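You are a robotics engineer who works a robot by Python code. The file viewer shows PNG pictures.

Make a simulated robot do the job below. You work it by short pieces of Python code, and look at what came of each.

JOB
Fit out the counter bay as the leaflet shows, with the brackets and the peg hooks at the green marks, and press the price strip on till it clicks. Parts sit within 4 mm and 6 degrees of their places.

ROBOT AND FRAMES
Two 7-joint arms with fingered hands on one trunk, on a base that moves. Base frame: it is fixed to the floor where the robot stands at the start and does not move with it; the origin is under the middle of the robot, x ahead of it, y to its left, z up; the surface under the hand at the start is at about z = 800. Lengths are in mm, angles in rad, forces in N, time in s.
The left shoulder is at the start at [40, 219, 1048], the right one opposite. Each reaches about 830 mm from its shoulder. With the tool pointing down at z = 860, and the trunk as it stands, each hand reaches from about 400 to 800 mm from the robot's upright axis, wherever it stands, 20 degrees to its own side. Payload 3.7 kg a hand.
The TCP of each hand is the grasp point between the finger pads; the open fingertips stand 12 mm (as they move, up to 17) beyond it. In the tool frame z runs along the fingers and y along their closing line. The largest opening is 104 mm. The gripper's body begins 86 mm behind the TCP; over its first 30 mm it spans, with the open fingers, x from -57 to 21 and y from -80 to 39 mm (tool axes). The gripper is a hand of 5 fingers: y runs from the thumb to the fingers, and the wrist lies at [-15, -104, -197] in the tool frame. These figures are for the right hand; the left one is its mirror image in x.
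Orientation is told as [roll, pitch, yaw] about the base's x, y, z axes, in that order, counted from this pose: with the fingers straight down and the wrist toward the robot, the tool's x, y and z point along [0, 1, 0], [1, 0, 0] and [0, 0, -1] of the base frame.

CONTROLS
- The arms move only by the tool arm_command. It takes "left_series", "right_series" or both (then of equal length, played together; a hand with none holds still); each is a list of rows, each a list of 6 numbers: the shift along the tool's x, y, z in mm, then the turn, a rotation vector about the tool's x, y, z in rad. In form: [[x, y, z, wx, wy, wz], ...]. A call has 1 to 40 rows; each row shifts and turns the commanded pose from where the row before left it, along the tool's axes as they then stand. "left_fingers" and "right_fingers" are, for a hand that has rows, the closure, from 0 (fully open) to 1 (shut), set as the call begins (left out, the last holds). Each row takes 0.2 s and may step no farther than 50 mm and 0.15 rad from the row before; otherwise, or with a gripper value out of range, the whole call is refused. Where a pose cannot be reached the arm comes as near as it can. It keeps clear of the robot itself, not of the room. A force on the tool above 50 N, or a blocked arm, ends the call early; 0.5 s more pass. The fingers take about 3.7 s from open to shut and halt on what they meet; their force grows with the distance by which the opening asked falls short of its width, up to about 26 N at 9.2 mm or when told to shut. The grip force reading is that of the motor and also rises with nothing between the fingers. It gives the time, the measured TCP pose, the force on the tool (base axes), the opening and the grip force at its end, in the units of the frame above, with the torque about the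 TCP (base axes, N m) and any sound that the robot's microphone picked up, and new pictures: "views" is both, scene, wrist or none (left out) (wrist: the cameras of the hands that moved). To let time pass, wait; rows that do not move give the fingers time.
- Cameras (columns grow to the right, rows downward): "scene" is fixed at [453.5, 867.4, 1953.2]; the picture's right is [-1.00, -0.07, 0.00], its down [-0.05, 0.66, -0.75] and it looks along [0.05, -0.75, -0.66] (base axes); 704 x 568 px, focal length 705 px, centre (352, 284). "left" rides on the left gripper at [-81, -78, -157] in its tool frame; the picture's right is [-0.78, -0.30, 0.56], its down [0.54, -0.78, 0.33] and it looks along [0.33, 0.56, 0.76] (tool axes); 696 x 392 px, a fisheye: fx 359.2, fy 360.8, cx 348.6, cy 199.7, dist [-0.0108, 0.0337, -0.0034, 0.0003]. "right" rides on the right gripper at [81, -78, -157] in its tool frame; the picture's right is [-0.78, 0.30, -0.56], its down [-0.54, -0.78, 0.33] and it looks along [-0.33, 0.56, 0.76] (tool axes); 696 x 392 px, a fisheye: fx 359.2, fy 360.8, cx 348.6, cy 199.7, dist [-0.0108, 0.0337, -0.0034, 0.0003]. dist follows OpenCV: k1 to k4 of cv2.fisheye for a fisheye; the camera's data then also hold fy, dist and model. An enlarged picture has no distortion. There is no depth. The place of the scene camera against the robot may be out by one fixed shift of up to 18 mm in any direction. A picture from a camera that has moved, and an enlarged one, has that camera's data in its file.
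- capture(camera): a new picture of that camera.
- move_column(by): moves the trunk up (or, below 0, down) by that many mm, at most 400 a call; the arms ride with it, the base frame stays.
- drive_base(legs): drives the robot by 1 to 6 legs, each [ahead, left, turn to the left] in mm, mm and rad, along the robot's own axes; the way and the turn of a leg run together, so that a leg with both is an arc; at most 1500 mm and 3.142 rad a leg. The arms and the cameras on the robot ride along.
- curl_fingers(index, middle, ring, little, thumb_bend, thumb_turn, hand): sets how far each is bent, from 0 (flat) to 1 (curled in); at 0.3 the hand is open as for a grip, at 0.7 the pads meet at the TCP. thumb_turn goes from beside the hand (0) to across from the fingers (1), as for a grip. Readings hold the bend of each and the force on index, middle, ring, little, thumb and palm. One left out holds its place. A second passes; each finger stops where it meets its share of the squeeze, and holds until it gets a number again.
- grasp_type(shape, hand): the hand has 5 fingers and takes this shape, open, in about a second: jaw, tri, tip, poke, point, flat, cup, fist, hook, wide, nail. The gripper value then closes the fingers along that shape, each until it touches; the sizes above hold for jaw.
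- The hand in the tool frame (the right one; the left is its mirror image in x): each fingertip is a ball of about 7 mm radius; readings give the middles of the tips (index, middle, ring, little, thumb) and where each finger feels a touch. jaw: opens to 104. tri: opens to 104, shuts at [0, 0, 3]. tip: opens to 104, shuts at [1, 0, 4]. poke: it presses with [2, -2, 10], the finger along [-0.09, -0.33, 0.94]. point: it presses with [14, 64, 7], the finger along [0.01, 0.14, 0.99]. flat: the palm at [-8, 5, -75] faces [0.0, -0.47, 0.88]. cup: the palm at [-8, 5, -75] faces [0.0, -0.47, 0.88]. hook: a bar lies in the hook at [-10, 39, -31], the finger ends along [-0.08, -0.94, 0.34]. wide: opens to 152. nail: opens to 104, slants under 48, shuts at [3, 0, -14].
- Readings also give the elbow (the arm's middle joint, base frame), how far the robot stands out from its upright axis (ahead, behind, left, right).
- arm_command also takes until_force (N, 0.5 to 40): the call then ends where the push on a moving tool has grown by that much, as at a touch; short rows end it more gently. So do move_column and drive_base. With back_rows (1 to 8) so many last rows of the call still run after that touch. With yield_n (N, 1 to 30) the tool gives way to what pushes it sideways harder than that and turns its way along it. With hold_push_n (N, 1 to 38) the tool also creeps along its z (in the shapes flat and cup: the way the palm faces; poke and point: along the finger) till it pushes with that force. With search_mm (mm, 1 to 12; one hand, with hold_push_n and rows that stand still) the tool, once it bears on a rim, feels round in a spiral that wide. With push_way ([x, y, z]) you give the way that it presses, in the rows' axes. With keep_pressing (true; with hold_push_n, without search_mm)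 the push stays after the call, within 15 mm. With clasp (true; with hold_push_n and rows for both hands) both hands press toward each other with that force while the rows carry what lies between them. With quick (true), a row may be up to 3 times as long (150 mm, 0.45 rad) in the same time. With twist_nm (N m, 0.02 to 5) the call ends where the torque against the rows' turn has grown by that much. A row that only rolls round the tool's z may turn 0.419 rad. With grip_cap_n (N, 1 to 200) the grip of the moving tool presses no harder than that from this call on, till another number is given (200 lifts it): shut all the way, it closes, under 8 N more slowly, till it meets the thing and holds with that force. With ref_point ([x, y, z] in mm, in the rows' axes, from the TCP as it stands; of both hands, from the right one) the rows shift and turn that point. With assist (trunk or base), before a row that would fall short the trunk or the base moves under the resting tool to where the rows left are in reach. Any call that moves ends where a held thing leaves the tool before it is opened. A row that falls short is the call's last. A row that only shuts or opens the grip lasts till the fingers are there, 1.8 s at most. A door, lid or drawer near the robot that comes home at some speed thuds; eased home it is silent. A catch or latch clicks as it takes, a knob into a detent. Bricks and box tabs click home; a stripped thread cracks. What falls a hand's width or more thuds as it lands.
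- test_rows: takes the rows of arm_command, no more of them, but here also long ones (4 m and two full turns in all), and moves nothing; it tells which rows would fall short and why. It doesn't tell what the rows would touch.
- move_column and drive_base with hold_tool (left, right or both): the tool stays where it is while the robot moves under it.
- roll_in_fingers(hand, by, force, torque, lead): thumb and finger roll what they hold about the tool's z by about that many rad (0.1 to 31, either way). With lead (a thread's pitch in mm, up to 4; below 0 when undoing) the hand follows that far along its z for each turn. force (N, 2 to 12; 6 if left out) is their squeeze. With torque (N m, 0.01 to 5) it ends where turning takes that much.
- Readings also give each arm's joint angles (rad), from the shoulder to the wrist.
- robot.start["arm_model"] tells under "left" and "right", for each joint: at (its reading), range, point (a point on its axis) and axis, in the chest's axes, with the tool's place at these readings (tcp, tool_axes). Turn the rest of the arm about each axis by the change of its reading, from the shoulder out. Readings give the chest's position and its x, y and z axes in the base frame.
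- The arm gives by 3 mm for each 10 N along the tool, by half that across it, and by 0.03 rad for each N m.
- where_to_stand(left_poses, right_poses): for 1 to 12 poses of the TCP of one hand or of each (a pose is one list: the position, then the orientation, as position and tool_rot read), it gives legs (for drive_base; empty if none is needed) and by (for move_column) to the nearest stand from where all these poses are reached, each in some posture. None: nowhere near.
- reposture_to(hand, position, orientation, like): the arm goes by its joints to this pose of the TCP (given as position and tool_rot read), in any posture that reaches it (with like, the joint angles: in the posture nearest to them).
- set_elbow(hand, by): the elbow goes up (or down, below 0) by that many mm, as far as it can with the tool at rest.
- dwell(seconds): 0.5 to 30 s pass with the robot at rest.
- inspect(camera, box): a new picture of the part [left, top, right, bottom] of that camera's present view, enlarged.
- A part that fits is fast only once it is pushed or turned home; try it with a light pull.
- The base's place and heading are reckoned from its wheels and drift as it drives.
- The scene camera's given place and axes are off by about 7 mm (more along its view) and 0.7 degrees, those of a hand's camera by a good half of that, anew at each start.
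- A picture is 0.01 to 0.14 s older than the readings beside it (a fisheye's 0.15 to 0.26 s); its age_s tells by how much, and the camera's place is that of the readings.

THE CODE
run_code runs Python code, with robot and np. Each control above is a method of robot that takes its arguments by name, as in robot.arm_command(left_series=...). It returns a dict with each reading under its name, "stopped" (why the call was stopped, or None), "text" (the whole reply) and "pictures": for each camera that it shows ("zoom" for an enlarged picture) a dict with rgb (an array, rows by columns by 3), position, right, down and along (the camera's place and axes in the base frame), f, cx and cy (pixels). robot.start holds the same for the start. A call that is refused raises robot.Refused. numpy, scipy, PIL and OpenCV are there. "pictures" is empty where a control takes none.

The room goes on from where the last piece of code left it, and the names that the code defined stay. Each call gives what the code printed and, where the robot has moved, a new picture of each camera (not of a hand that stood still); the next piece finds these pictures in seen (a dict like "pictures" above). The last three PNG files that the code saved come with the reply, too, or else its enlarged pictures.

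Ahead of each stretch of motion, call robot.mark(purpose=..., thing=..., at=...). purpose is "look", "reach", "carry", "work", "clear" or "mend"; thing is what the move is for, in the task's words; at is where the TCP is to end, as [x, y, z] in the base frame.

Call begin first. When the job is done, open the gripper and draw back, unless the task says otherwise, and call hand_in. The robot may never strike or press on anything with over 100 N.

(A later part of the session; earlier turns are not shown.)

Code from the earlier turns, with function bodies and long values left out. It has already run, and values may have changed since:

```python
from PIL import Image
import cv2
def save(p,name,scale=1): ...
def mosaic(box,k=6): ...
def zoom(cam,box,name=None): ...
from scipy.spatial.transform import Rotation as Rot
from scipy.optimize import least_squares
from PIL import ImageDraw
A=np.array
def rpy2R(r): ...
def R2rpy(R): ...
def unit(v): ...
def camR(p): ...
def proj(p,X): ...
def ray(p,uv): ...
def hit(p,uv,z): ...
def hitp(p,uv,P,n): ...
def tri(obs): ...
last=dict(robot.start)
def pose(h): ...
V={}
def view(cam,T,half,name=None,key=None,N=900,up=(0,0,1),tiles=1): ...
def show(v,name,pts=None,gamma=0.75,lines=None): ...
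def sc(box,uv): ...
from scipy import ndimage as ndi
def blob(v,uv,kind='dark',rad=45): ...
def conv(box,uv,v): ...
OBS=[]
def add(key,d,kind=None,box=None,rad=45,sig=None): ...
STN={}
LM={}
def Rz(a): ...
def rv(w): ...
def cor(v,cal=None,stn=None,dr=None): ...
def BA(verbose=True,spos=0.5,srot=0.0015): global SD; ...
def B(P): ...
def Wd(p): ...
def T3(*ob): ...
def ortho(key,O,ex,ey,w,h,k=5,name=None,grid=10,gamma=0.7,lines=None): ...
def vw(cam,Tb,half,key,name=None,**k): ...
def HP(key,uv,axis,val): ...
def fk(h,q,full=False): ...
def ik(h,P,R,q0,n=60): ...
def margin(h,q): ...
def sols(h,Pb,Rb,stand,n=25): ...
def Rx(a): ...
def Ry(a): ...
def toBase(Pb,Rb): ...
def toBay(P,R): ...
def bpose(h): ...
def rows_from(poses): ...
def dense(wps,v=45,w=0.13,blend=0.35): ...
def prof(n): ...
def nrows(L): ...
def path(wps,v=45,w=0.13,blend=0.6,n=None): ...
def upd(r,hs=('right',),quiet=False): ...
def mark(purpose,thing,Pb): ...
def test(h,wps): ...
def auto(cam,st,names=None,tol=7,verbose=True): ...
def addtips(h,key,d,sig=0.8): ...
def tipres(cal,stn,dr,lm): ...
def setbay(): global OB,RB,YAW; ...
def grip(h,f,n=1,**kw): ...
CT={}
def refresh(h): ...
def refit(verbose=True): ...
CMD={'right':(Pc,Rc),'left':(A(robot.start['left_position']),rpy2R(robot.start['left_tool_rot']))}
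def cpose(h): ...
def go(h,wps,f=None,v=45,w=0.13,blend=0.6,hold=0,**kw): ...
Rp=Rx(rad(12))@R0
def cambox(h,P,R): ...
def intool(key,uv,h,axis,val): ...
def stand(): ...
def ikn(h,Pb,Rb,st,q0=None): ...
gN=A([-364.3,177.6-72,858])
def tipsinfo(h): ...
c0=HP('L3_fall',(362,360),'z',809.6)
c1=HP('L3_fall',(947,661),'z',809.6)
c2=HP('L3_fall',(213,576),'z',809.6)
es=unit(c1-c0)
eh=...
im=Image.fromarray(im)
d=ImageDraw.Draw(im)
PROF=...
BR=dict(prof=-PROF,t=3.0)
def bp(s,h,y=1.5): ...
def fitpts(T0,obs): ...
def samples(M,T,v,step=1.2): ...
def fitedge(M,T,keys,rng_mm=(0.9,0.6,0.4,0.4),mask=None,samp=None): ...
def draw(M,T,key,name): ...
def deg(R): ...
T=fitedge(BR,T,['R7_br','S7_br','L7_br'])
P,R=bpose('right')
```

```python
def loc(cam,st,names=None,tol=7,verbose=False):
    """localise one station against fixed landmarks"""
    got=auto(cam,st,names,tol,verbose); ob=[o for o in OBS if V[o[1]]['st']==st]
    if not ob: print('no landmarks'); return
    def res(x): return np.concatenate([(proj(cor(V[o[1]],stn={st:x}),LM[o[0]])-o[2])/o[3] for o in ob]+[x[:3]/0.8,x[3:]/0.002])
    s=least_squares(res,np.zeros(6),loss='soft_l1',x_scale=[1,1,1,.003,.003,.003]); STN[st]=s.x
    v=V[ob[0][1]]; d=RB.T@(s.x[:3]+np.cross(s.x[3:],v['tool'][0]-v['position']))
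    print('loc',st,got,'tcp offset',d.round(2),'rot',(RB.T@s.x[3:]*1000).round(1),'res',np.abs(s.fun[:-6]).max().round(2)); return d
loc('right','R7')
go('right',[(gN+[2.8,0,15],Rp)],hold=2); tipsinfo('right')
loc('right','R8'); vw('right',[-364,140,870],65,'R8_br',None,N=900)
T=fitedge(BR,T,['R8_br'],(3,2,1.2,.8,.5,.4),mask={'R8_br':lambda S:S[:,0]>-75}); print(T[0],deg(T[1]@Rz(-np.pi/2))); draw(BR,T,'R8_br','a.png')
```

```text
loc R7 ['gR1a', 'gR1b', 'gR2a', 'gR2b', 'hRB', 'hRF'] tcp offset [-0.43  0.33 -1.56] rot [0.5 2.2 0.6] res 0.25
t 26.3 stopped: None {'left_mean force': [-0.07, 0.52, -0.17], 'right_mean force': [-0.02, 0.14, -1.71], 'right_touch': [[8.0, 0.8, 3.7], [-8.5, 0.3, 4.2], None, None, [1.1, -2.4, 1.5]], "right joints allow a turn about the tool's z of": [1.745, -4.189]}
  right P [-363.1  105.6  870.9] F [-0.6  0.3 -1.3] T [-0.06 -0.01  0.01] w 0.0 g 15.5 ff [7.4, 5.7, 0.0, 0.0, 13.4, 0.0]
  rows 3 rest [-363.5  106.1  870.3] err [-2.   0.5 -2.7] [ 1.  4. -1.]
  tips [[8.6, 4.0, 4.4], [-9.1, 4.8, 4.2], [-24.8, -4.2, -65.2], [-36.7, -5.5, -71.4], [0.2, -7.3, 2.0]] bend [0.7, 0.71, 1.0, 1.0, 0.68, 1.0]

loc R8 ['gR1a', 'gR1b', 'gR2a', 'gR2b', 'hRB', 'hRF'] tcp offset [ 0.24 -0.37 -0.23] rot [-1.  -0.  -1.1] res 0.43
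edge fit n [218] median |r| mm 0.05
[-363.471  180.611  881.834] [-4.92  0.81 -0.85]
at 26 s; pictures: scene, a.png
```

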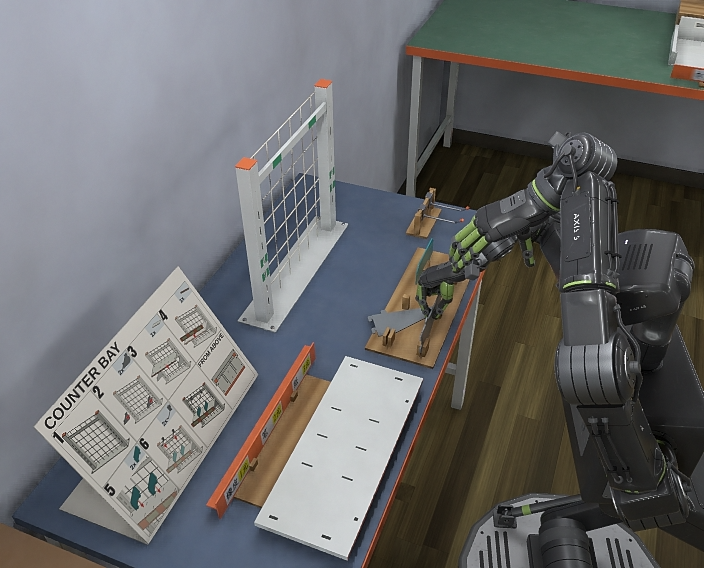

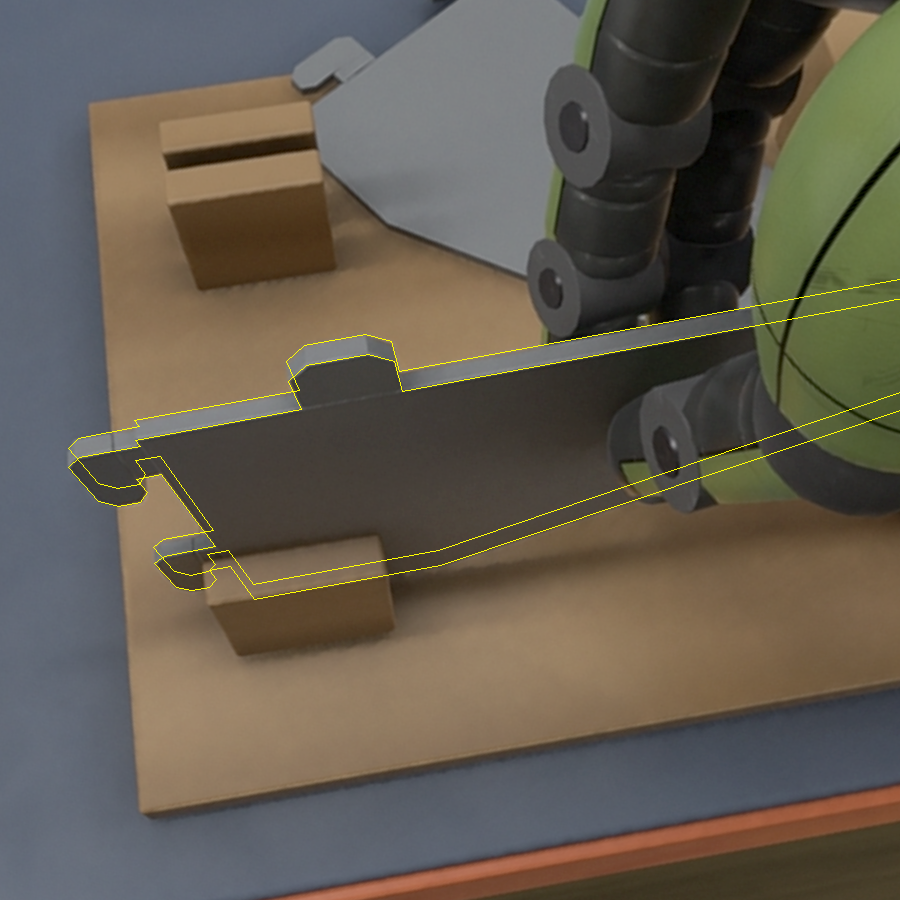

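```python
def rel(h,T,st=None):
    P,R=truepose(h,st); return R.T@(T[0]-P),R.T@T[1]
def truepose(h,st=None):
    P,R=pose(h); s=STN.get(st,np.zeros(6)); c=P+R@CT[h][0]; Q=rv(s[3:])
    return toBay(c+s[:3]+Q@(P-c),Q@R)
def held(h,G,st=None):
    P,R=truepose(h,st); return P+R@G[0],R@G[1]
def tool_for(G,T): R=T[1]@G[1].T; return A(T[0],float)-R@G[0],R
G=rel('right',T,'R8')
def seeBR(st,rg=(3,2,1.2,.8,.5,.4),name='a.png'):
    global G,T
    T=held('right',G,st); k=st+'_br'; vw('right',T[0]+T[1]@bp(30,25),60,k,None,N=900)
    T=fitedge(BR,T,[k],rg,mask={k:lambda S:S[:,0]>-70}); G1=rel('right',T,st)
    print('bracket',T[0].round(2),deg(T[1]),'change in hand (bracket axes)',deg(G[1].T@G1[1]),'tcp in br',(-G1[1].T@G1[0]).round(1)); G=G1; draw(BR,T,k,name)
go('right',[(gN+[1.8,0,56],Rp)],v=8); tipsinfo('right')
seeBR('R9')
vw('scene',[-365,105,900],110,'S9_br','b.png',N=1000);
```

```text
t 28.2 stopped: None {'right_touch': [[9.4, -0.1, 5.4], [-8.9, 0.0, 4.3], None, None, [2.1, -3.3, 1.9]], "right joints allow a turn about the tool's z of": [2.094, -4.014]}
  right P [-363.4  106.7  913. ] F [ 0.5 -0.3 -0.5] T [-0.05 -0.04  0.03] w 0.0 g 15.1 ff [7.4, 5.7, 0.0, 0.0, 13.3, 0.1]
  rows 7 rest [-364.3  107.8  912.1] err [-1.8  2.2 -1.9] [ 2.  5. -4.]
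  tips [[8.6, 4.0, 4.4], [-9.1, 4.8, 4.2], [-24.8, -4.2, -65.2], [-36.7, -5.5, -71.4], [0.2, -7.3, 2.0]] bend [0.7, 0.71, 1.0, 1.0, 0.68, 1.0]
edge fit n [231] median |r| mm 0.039
bracket [-364.58  182.56  924.47] [-2.9   4.43 89.11] change in hand (bracket axes) [ 0.1  -0.1   0.13] tcp in br [-73.5  -1.6 -18.4]
at 28 s; pictures: scene, right, a.png, b.png
```

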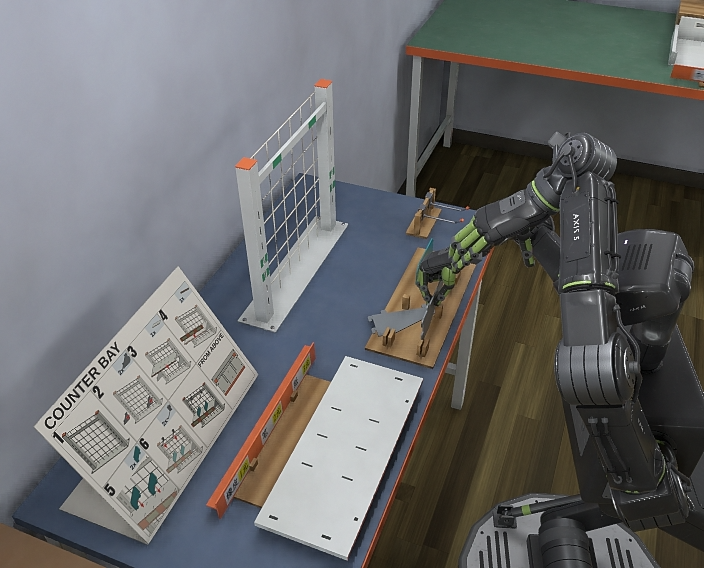

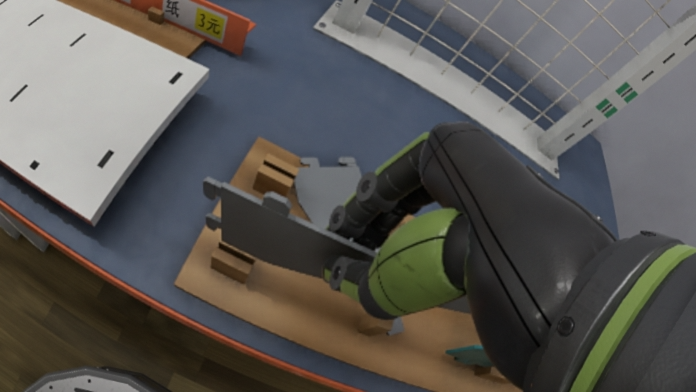

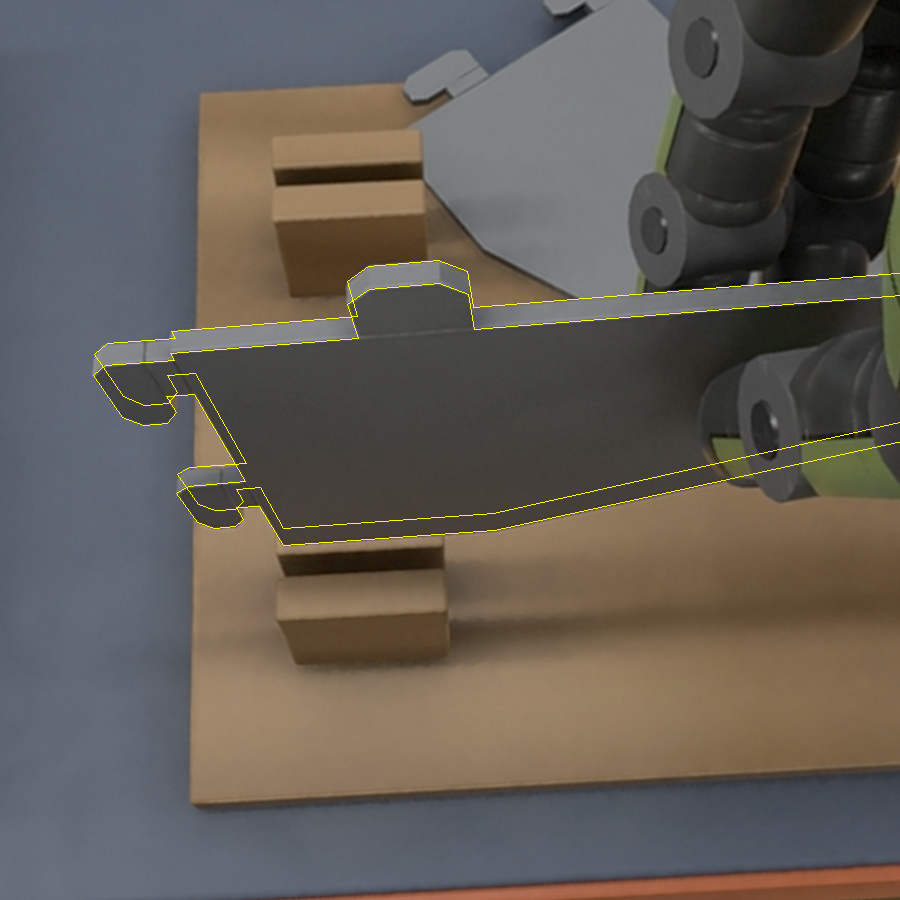

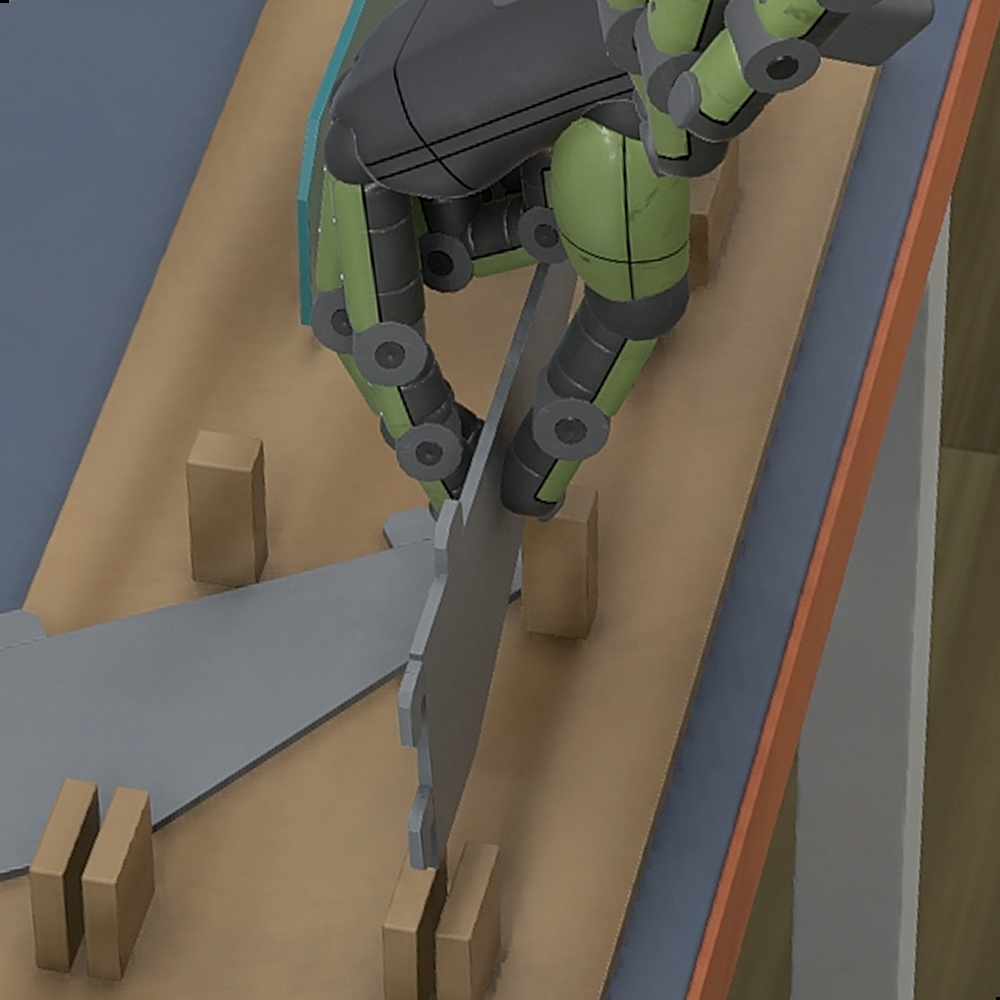

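```python
def ride(r):
    for h in('left','right'): refresh(h); CMD[h]=pose(h)
I3=np.eye(3)
mark('carry','bracket',tool_for(G,([0,-190,980.8],I3))[0])
ride(upd(robot.move_column(by=70))); tipsinfo('right')
pre=tool_for(G,([-25,-190,990.8],I3)); fin=tool_for(G,([0,-190,990.8],I3))
test('right',[pre,fin]); print(cambox('right',*fin).max(0))
if last['right_finger forces'][4]>8:
    go('right',[pre],v=32,w=0.11,hold=2); tipsinfo('right')
    loc('right','R10',['gR1a','gR1b','gR2a','gR2b'],verbose=True); seeBR('R10')
    vw('scene',[-40,-190,965],70,'S10_br',None,N=900); draw(BR,T,'S10_br','b.png')
```

```text
t 29.6 stopped: None {'right_touch': [[9.0, 0.2, 4.0], [-8.5, -0.1, 4.3], None, None, [-0.1, -2.6, 1.8]]}
  right P [-363.4  106.1  981.6] F [ 0.4 -0.6 -1. ] T [ 0.02  0.04 -0.03] w 0.0 g 15.0 ff [7.4, 6.2, 0.0, 0.1, 14.0, 0.0]
  tips [[8.6, 4.0, 4.4], [-9.1, 4.8, 4.2], [-24.8, -4.2, -65.2], [-36.7, -5.5, -71.4], [-0.2, -8.2, 2.2]] bend [0.7, 0.71, 1.0, 1.0, 0.69, 1.0]
every row is in reach
right fingertips at the last pose, as now bent (base frame): [[557.0, -664.0, 975.0], [541.0, -659.0, 969.0], [509.0, -640.0, 1032.0], [498.0, -635.0, 1033.0], [552.0, -650.0, 974.0]]
[ -23.922  -74.312 1180.911]
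t 34.1 stopped: None {'left_mean force': [0.2, 0.15, 0.07], 'right_mean force': [-0.09, 0.27, -1.52], 'right_touch': [[9.4, 0.4, 4.0], [-8.5, 0.0, 3.2], None, None, [-0.2, -3.0, 1.5]], "right joints allow a turn about the tool's z of": [0.524, -2.443]}
  right P [ -98.7 -193.3  975.5] F [-0.9  0.3 -1.4] T [0.01 0.04 0.03] w 0.0 g 15.6 ff [7.5, 5.5, 0.0, 0.0, 13.3, 0.1]
  rows 18 rest [ -99.5 -192.2  973.7] err [-1.  -0.6  1.3] [-5.  0.  2.]
  tips [[8.6, 4.0, 4.4], [-8.9, 5.0, 4.5], [-24.8, -4.2, -65.2], [-36.7, -5.5, -71.4], [-0.2, -8.2, 2.2]] bend [0.7, 0.71, 1.0, 1.0, 0.69, 1.0]
gR1a [ 0.   -0.93 -2.19] 244; gR1b [ 0.   -1.08 -2.2 ] 245; gR2a [ 0.   -0.88 -2.28] 242; gR2b [ 0.   -1.03 -2.35] 244; 
loc R10 ['gR1a', 'gR1b', 'gR2a', 'gR2b'] tcp offset [0.62 0.19 0.57] rot [ 0.1 -0.2  0.3] res 0.41
edge fit n [225] median |r| mm 0.037
bracket [ -25.96 -188.71  993.6 ] [-0.06 -0.79  1.37] change in hand (bracket axes) [ 0.22 -0.8   1.24] tcp in br [-73.2  -1.6 -18.3]
at 34 s; pictures: scene, right, left, a.png, b.png
```

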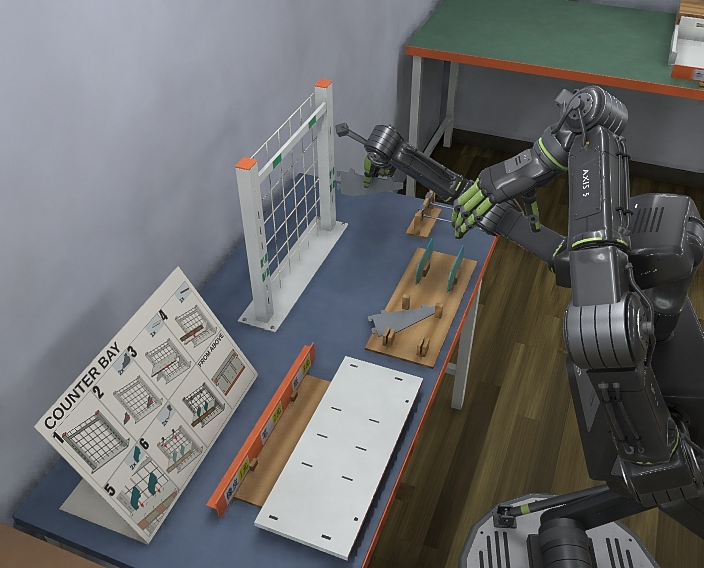

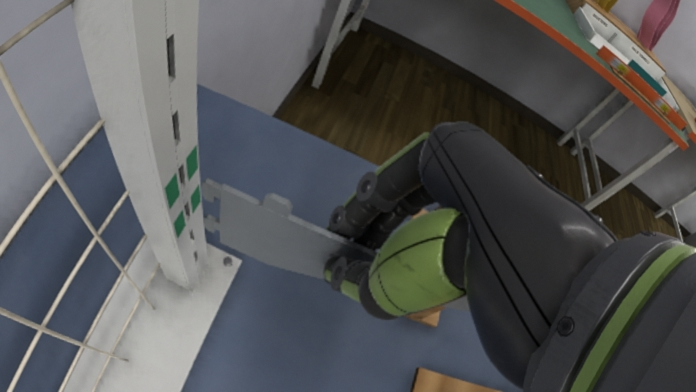

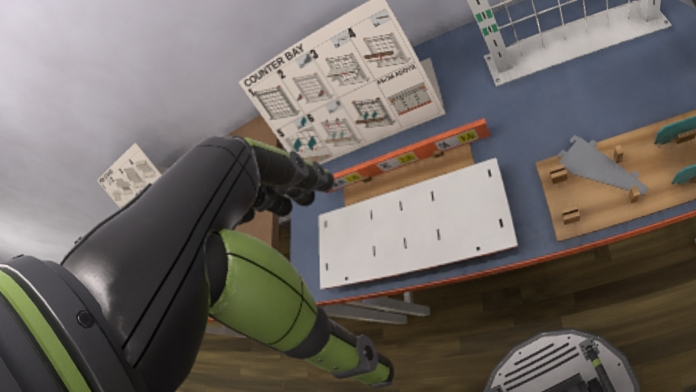

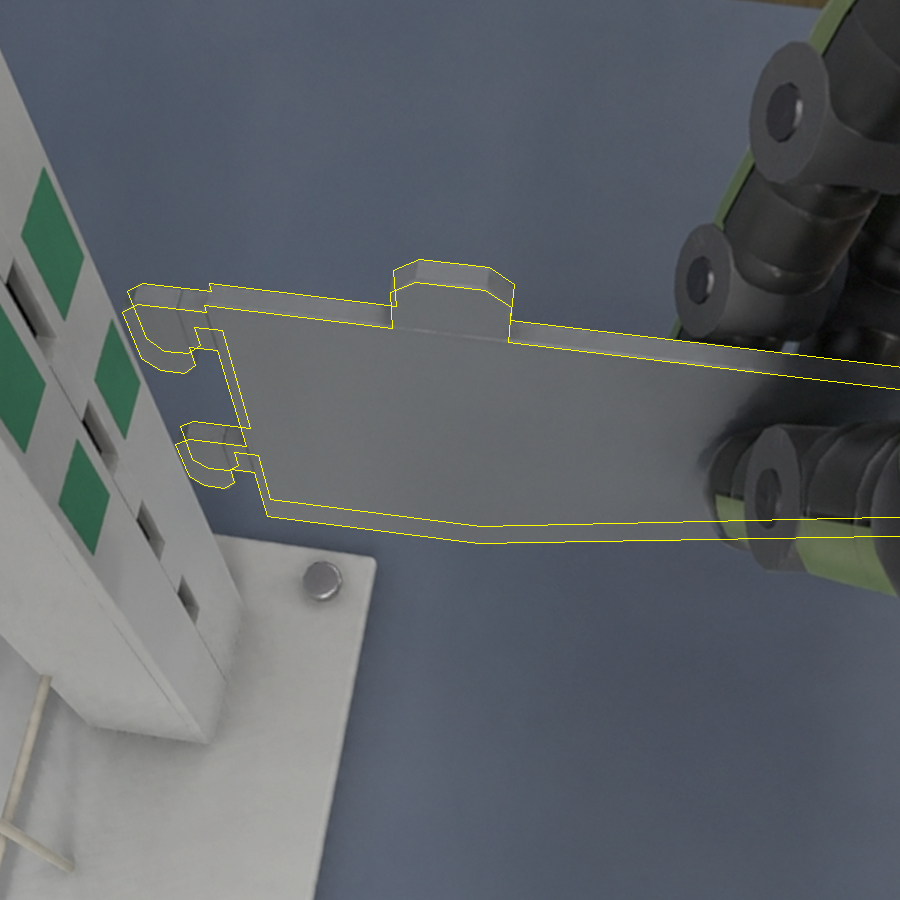

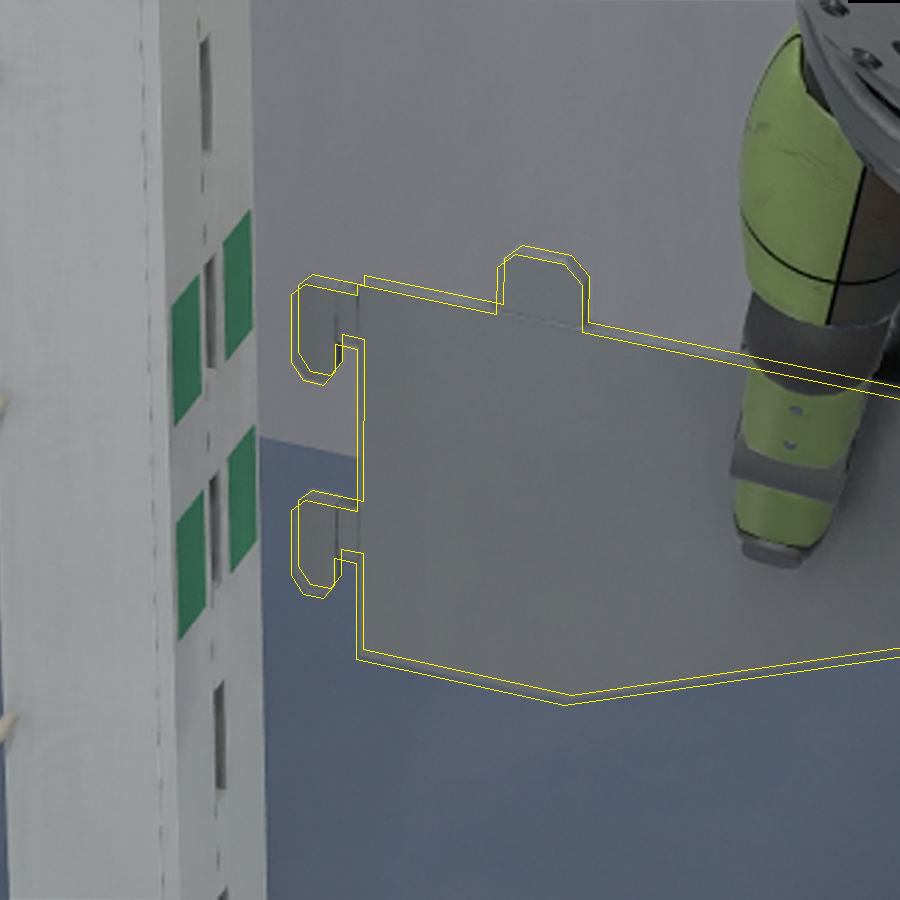

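```python
def servo(h,T,Td):
    P,R=cpose(h); Q=Td[1]@T[1].T; return A(Td[0],float)+Q@(P-T[0]),Q@R
def segsamples(segs,step=1.5):
    out=[]
    for a,b in segs:
        a=A(a,float);b=A(b,float);L=np.linalg.norm(b-a);k=max(1,min(30,int(L/step)))
        out+=[[*(a+u*(b-a)),*((b-a)/L)] for u in (np.arange(k)+.5)/k]
    return A(out)
def rect(c,e1,e2):
    c=A(c,float);e1=A(e1,float)/2;e2=A(e2,float)/2; p=[c-e1-e2,c+e1-e2,c+e1+e2,c-e1+e2]; return [(p[i],p[(i+1)%4]) for i in range(4)]
def locedge(st,keys,segs,rgs=(1.2,.8,.5,.4),name=None):
    S0_=segsamples(segs); Gs={k:ndi.gaussian_filter(np.sqrt(V[k]['rgb'].astype(float)),(1.2,1.2,0)) for k in keys}
    for rg in rgs:
        D=[]
        for k in keys:
            v=cor(V[k]); S=S0_; X=Wd(S[:,:3]); u=proj(v,X); d=proj(v,Wd(S[:,:3]+S[:,3:]))-u; d/=np.linalg.norm(d,axis=1)[:,None]; n=np.stack([-d[:,1],d[:,0]],1)
            N=V[k]['rgb'].shape[0]; ok=(u.min(1)>12)&(u.max(1)<N-12); X,u,n=X[ok],u[ok],n[ok]
            ppm=v['f']/np.linalg.norm(X.mean(0)-v['position']); ts=np.arange(-rg*ppm-1,rg*ppm+1.01,0.25)
            pp=u[:,None]+ts[None,:,None]*n[:,None]-.5
            g=np.sqrt(sum(np.gradient(ndi.gaussian_filter1d(ndi.map_coordinates(Gs[k][...,c],[pp[...,1],pp[...,0]],order=1),2,axis=1,mode='nearest'),0.25,axis=1)**2 for c in range(3)))
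            j=g.argmax(1); ok=(j>3)&(j<len(ts)-4)&(g.max(1)>0.12); D.append((k,X[ok],u[ok]+ts[j[ok],None]*n[ok],n[ok],ppm))
        def res(x): return np.concatenate([((proj(cor(V[k],stn={st:x}),X)-u)*n).sum(1)/ppm for k,X,u,n,ppm in D]+[x[:3]/1.0*.15,x[3:]/0.0025*.15])
        def rho(z):
            r=np.stack([np.log1p(z),1/(1+z),-1/(1+z)**2]); r[0,-6:]=z[-6:]; r[1,-6:]=1; r[2,-6:]=0; return r
        s=least_squares(res,STN.get(st,np.zeros(6)),loss=rho,f_scale=.15,x_scale=[1,1,1,.003,.003,.003]); STN[st]=s.x
    print('locedge',st,[len(d[1]) for d in D],(RB.T@s.x[:3]).round(2),(RB.T@s.x[3:]*1000).round(1),'med',np.median(np.abs(s.fun)).round(3))
    if name: show(cor(V[keys[0]]),name,lines=[Wd(A(sg)) for sg in segs])
def postsegs(y):
    s=[]
    for z in(980,940):
        for dy in(10.25,-10.25): s+=rect([0,y+dy,z],[0,10.5,0],[0,0,22])
    return s
vw('right',[0,-190,960],40,'R10_post',None,N=800); locedge('R10',['R10_post'],postsegs(-190)); seeBR('R10',(.6,.4))
ortho('R10_post',[0.3,-170,1000],[0,-1,0],[0,0,-1],40,80,12,'c.png',5);
go('right',[servo('right',T,([-12.5,-190,990.8],I3))],v=8,hold=2)
vw('right',[0,-190,960],40,'R11_post',None,N=800); locedge('R11',['R11_post'],postsegs(-190),name='b.png'); seeBR('R11',(1.2,.8,.5,.4))
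print(T[0]+T[1]@bp(-11,10.85,0),T[0]+T[1]@bp(-11,50.85,0))
```

```text
locedge R10 [168] [ 1.04 -0.19 -0.22] [0.1 0.4 0.1] med 0.067
edge fit n [223] median |r| mm 0.034
bracket [ -25.61 -189.05  992.84] [-0.07 -0.75  1.37] change in hand (bracket axes) [-0.01  0.    0.  ] tcp in br [-73.2  -1.6 -18.4]
t 35.4 stopped: None {'left_mean force': [-0.04, -0.18, -0.41], 'right_mean force': [-0.27, -0.06, -1.57], 'right_touch': [[8.5, -0.3, 4.7], [-9.0, 0.0, 4.2], None, None, [0.0, -2.1, 1.8]], "right joints allow a turn about the tool's z of": [0.349, -2.269]}
  right P [ -86.3 -190.6  974.1] F [-0.3 -0.2 -1.7] T [-0.01  0.03 -0.01] w 0.0 g 14.9 ff [8.1, 5.6, 0.0, 0.0, 13.9, 0.0]
  rows 6 rest [ -87.4 -189.9  972.3] err [-1.7  0.9  0.9] [-3. -3.  2.]
locedge R11 [147] [ 1.09 -0.3  -0.26] [-0.9  1.9  1.1] med 0.067
edge fit n [220] median |r| mm 0.037
bracket [ -13.51 -187.25  991.15] [-0.26 -0.58  1.08] change in hand (bracket axes) [-0.29 -0.46  1.  ] tcp in br [-73.3  -1.7 -18.3]
[  -2.401 -187.089  980.413] [  -1.997 -187.266  940.415]
at 35 s; pictures: scene, right, c.png, b.png, a.png
```

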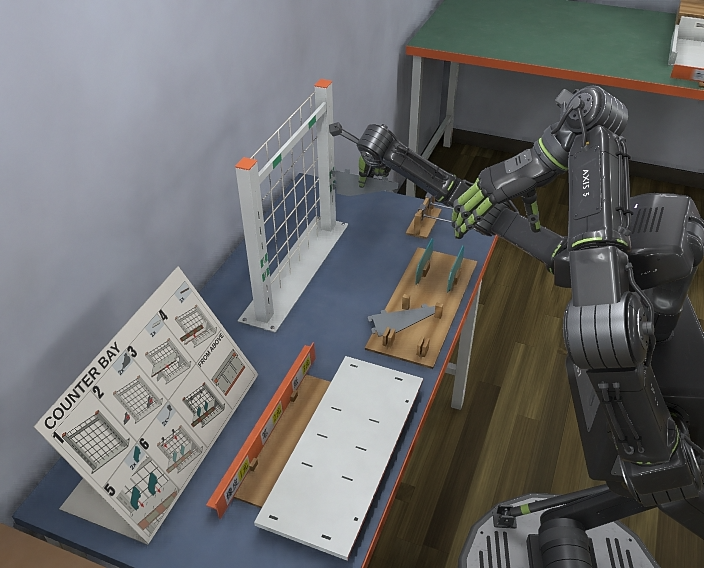

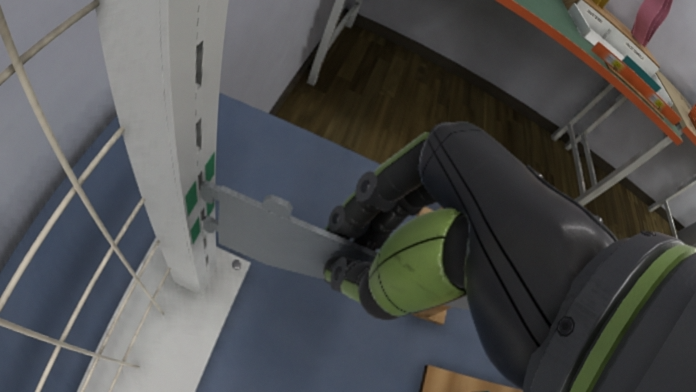

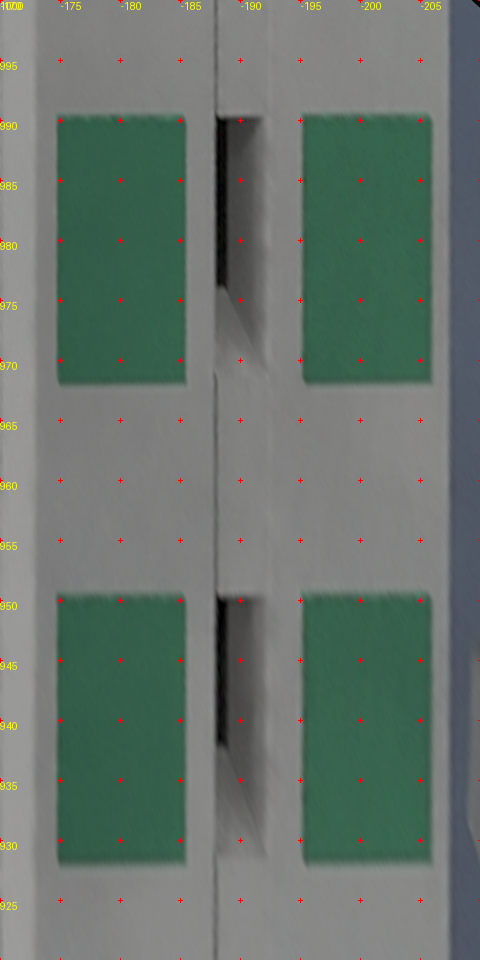

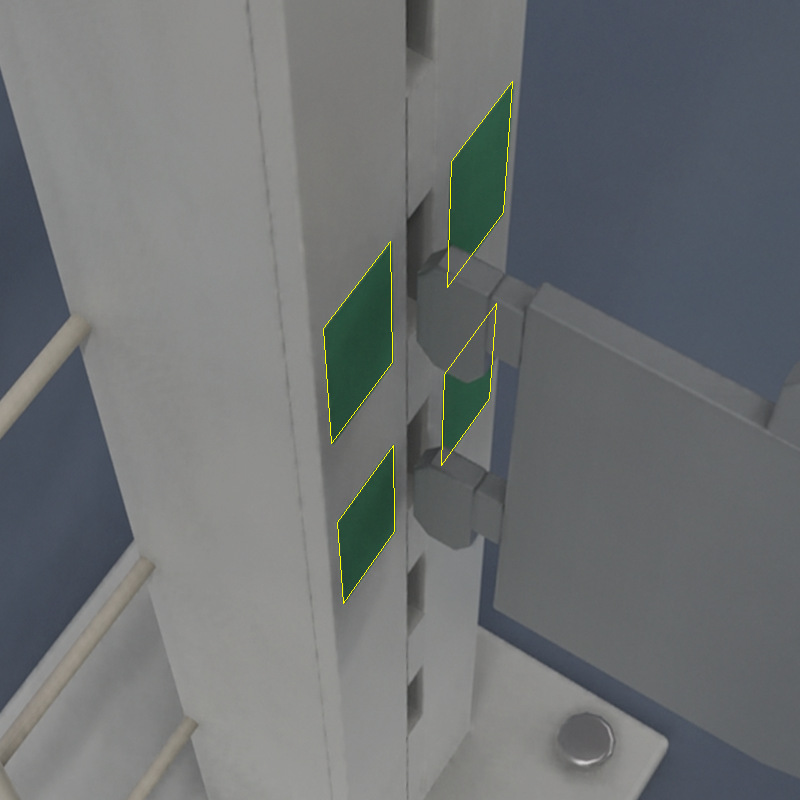

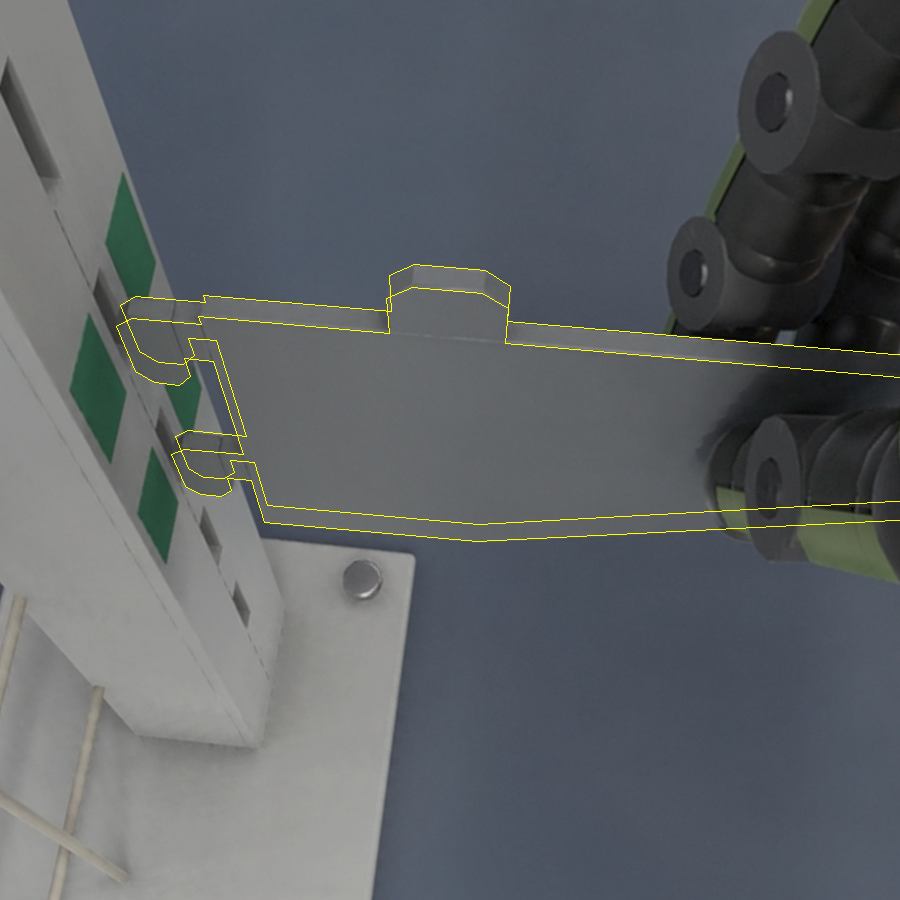

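```python
NST=[11]
def lookBR(y,rg=(2,1.2,.8,.5,.4)):
    NST[0]+=1; st='R%d'%NST[0]; STN[st]=STN.get('R%d'%(NST[0]-1),np.zeros(6)).copy()
    vw('right',[0,y,960],40,st+'_post',None,N=800); locedge(st,[st+'_post'],postsegs(y),name='b.png'); seeBR(st,rg)
    a,b=T[0]+T[1]@bp(-11,10.85,0),T[0]+T[1]@bp(-11,50.85,0); print('hook tips',a.round(2),b.round(2)); return a,b
def shift(h,d,**k):
    P,R=cpose(h); return go(h,[(P+A(d,float),R)],**k)
shift('right',[1.2,-2.9,-0.3],hold=2); tipsinfo('right')
a,b=lookBR(-190)
```

```text
t 36.3 stopped: None {'left_mean force': [0.46, 0.22, -0.11], 'right_mean force': [-0.07, -0.04, -1.7], 'right_touch': [[9.6, -0.1, 4.6], [-8.7, -0.1, 4.0], None, None, [-0.6, -2.0, 2.3]], "right joints allow a turn about the tool's z of": [0.349, -2.269]}
  right P [ -85.2 -193.7  974.7] F [ 0.   0.  -2.3] T [-0.04 -0.02 -0.01] w 0.0 g 14.9 ff [8.2, 5.5, 0.0, 0.0, 13.9, 0.0]
  rows 3 rest [ -84.4 -194.3  973. ] err [ 0.1 -0.7  1.9] [-4.  1.  3.]
  tips [[8.6, 4.0, 4.4], [-8.9, 5.0, 4.5], [-24.8, -4.2, -65.2], [-36.7, -5.5, -71.4], [-0.2, -8.2, 2.2]] bend [0.71, 0.71, 1.0, 1.0, 0.68, 1.0]
locedge R12 [142] [ 0.12 -0.33 -0.57] [ 0.6  0.6 -0.4] med 0.043
edge fit n [218] median |r| mm 0.035
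bracket [ -11.34 -191.34  991.39] [-0.24 -0.43  1.06] change in hand (bracket axes) [-0.03 -0.02  0.01] tcp in br [-73.2  -1.8 -18.5]
hook tips [  -0.26 -191.18  980.62] [   0.05 -191.35  940.63]
at 36 s; pictures: scene, right, b.png, a.png
```

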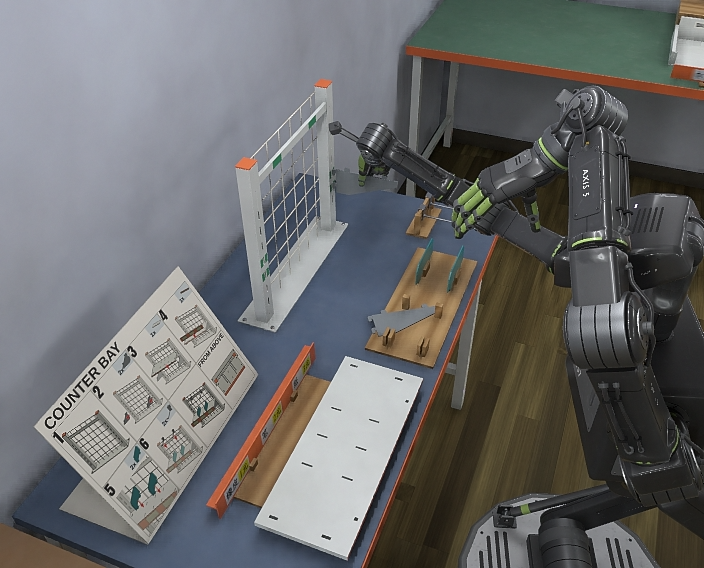

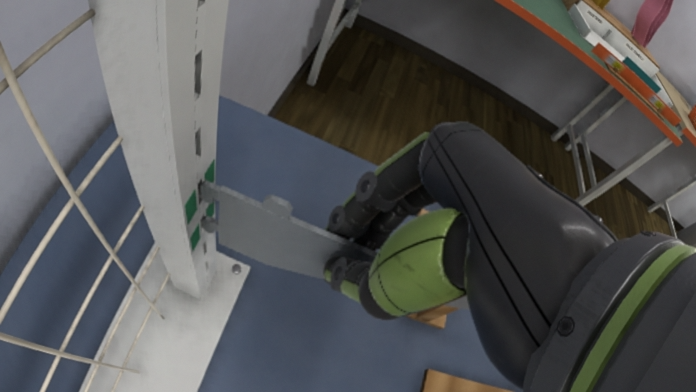

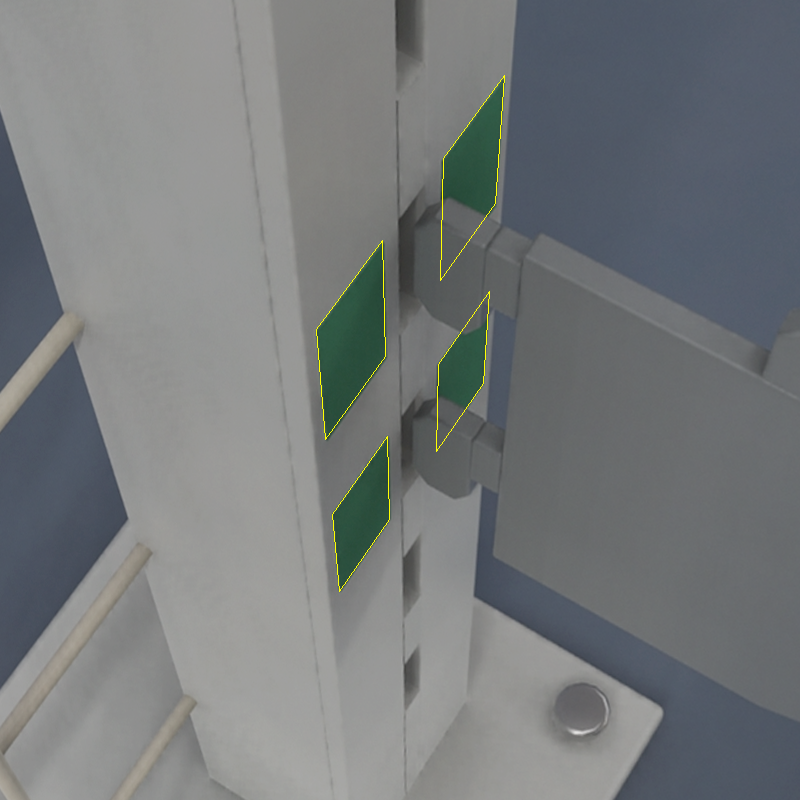

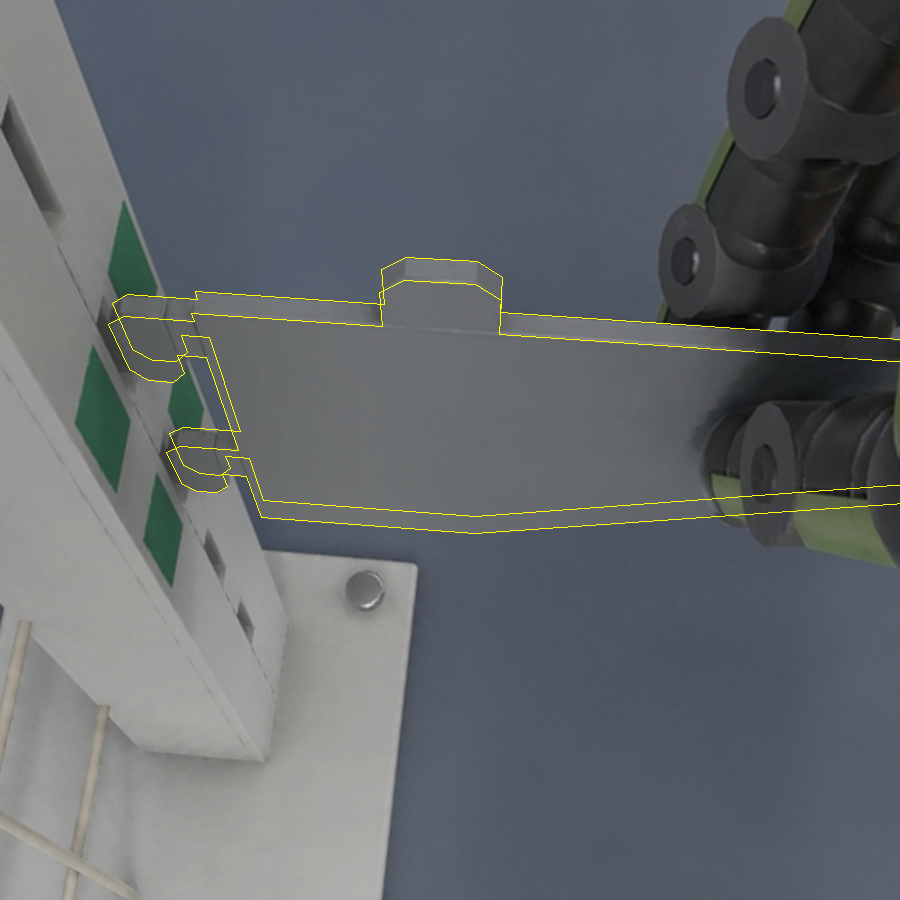

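```python
def steps(h,ds,f=None,**kw):
    P,R=cpose(h); ps=[(P,R)]
    for d in ds: P=P+A(d,float); ps.append((P,R))
    a={h+'_series':rows_from(ps)}
    if f is not None: a[h+'_fingers']=f
    r=upd(robot.arm_command(**a,**kw),(h,)); Pm,Rm=refresh(h); CMD[h]=toBase(P,R) if not r['stopped'] and 'hold_push_n' not in kw else pose(h)
    print('  rest',Pm.round(1),'cmd',P.round(1)); return r
mark('work','bracket into the green slots',tool_for(G,([0,-190,980.8],I3))[0])
r=steps('right',[[0.2,1.3,-.3],[0.5,0,0],[1,0,0],[1.5,0,0],[3,0,0],[3,0,0],[2,0,0],[1.8,0,0]],until_force=4); print(r['text'][:300])
a,b=lookBR(-190)
```

```text
t 37.9 stopped: stopped in row 6 (right hand): the force on the tool changed by as much as was asked; the commanded pose now lies on the row's line, as far along as the tool got {'right_touch': [[9.1, -1.0, 3.3], [-8.2, -0.4, 4.3], None, None, [0.8, -3.3, 2.3]], "right joints allow a turn about the tool's z of": [0.349, -2.269], 'stopped in row 6 (right hand)': "the force on the tool changed by as much as was asked; the commanded pose now lies on the row's line, as far along as the tool got"}
  right P [ -81.7 -193.4  973.2] F [-2.2 -0.2 -2. ] T [ 0.01  0.07 -0.06] w 0.0 g 14.8 ff [7.9, 5.7, 0.0, 0.0, 14.0, 0.0]
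  rest [ -85.6 -193.1  973.6] cmd [ -71.5 -192.4  970.7]
time_s: 37.9
left_position: [294.3, -38.1, 1301.3]
left_tool_rot: [0.001, 0.001, 0.002]
left_wrist_force: [0.6, 0.3, 0.0]
left_torque: [0.0, 0.0, -0.01]
left_width: 103.3
left_finger_force: 0.0
left_shape: jaw
left_bend: [0.3, 0.3, 0.3, 0.3, 0.3, 0.97]
left_finger forces: [0.0, 0.0, 0.0, 0.1, 0.1, 0
locedge R13 [65] [-1.08  1.63 -0.67] [1.7 2.1 0.2] med 0.04
edge fit n [220] median |r| mm 0.04
bracket [ -14.32 -186.77  991.01] [-0.46  0.05  1.69] change in hand (bracket axes) [-0.33  0.25  0.68] tcp in br [-72.8  -2.1 -18.2]
hook tips [  -3.33 -186.53  980.15] [  -3.36 -186.85  940.15]
at 38 s; pictures: scene, b.png, a.png
```

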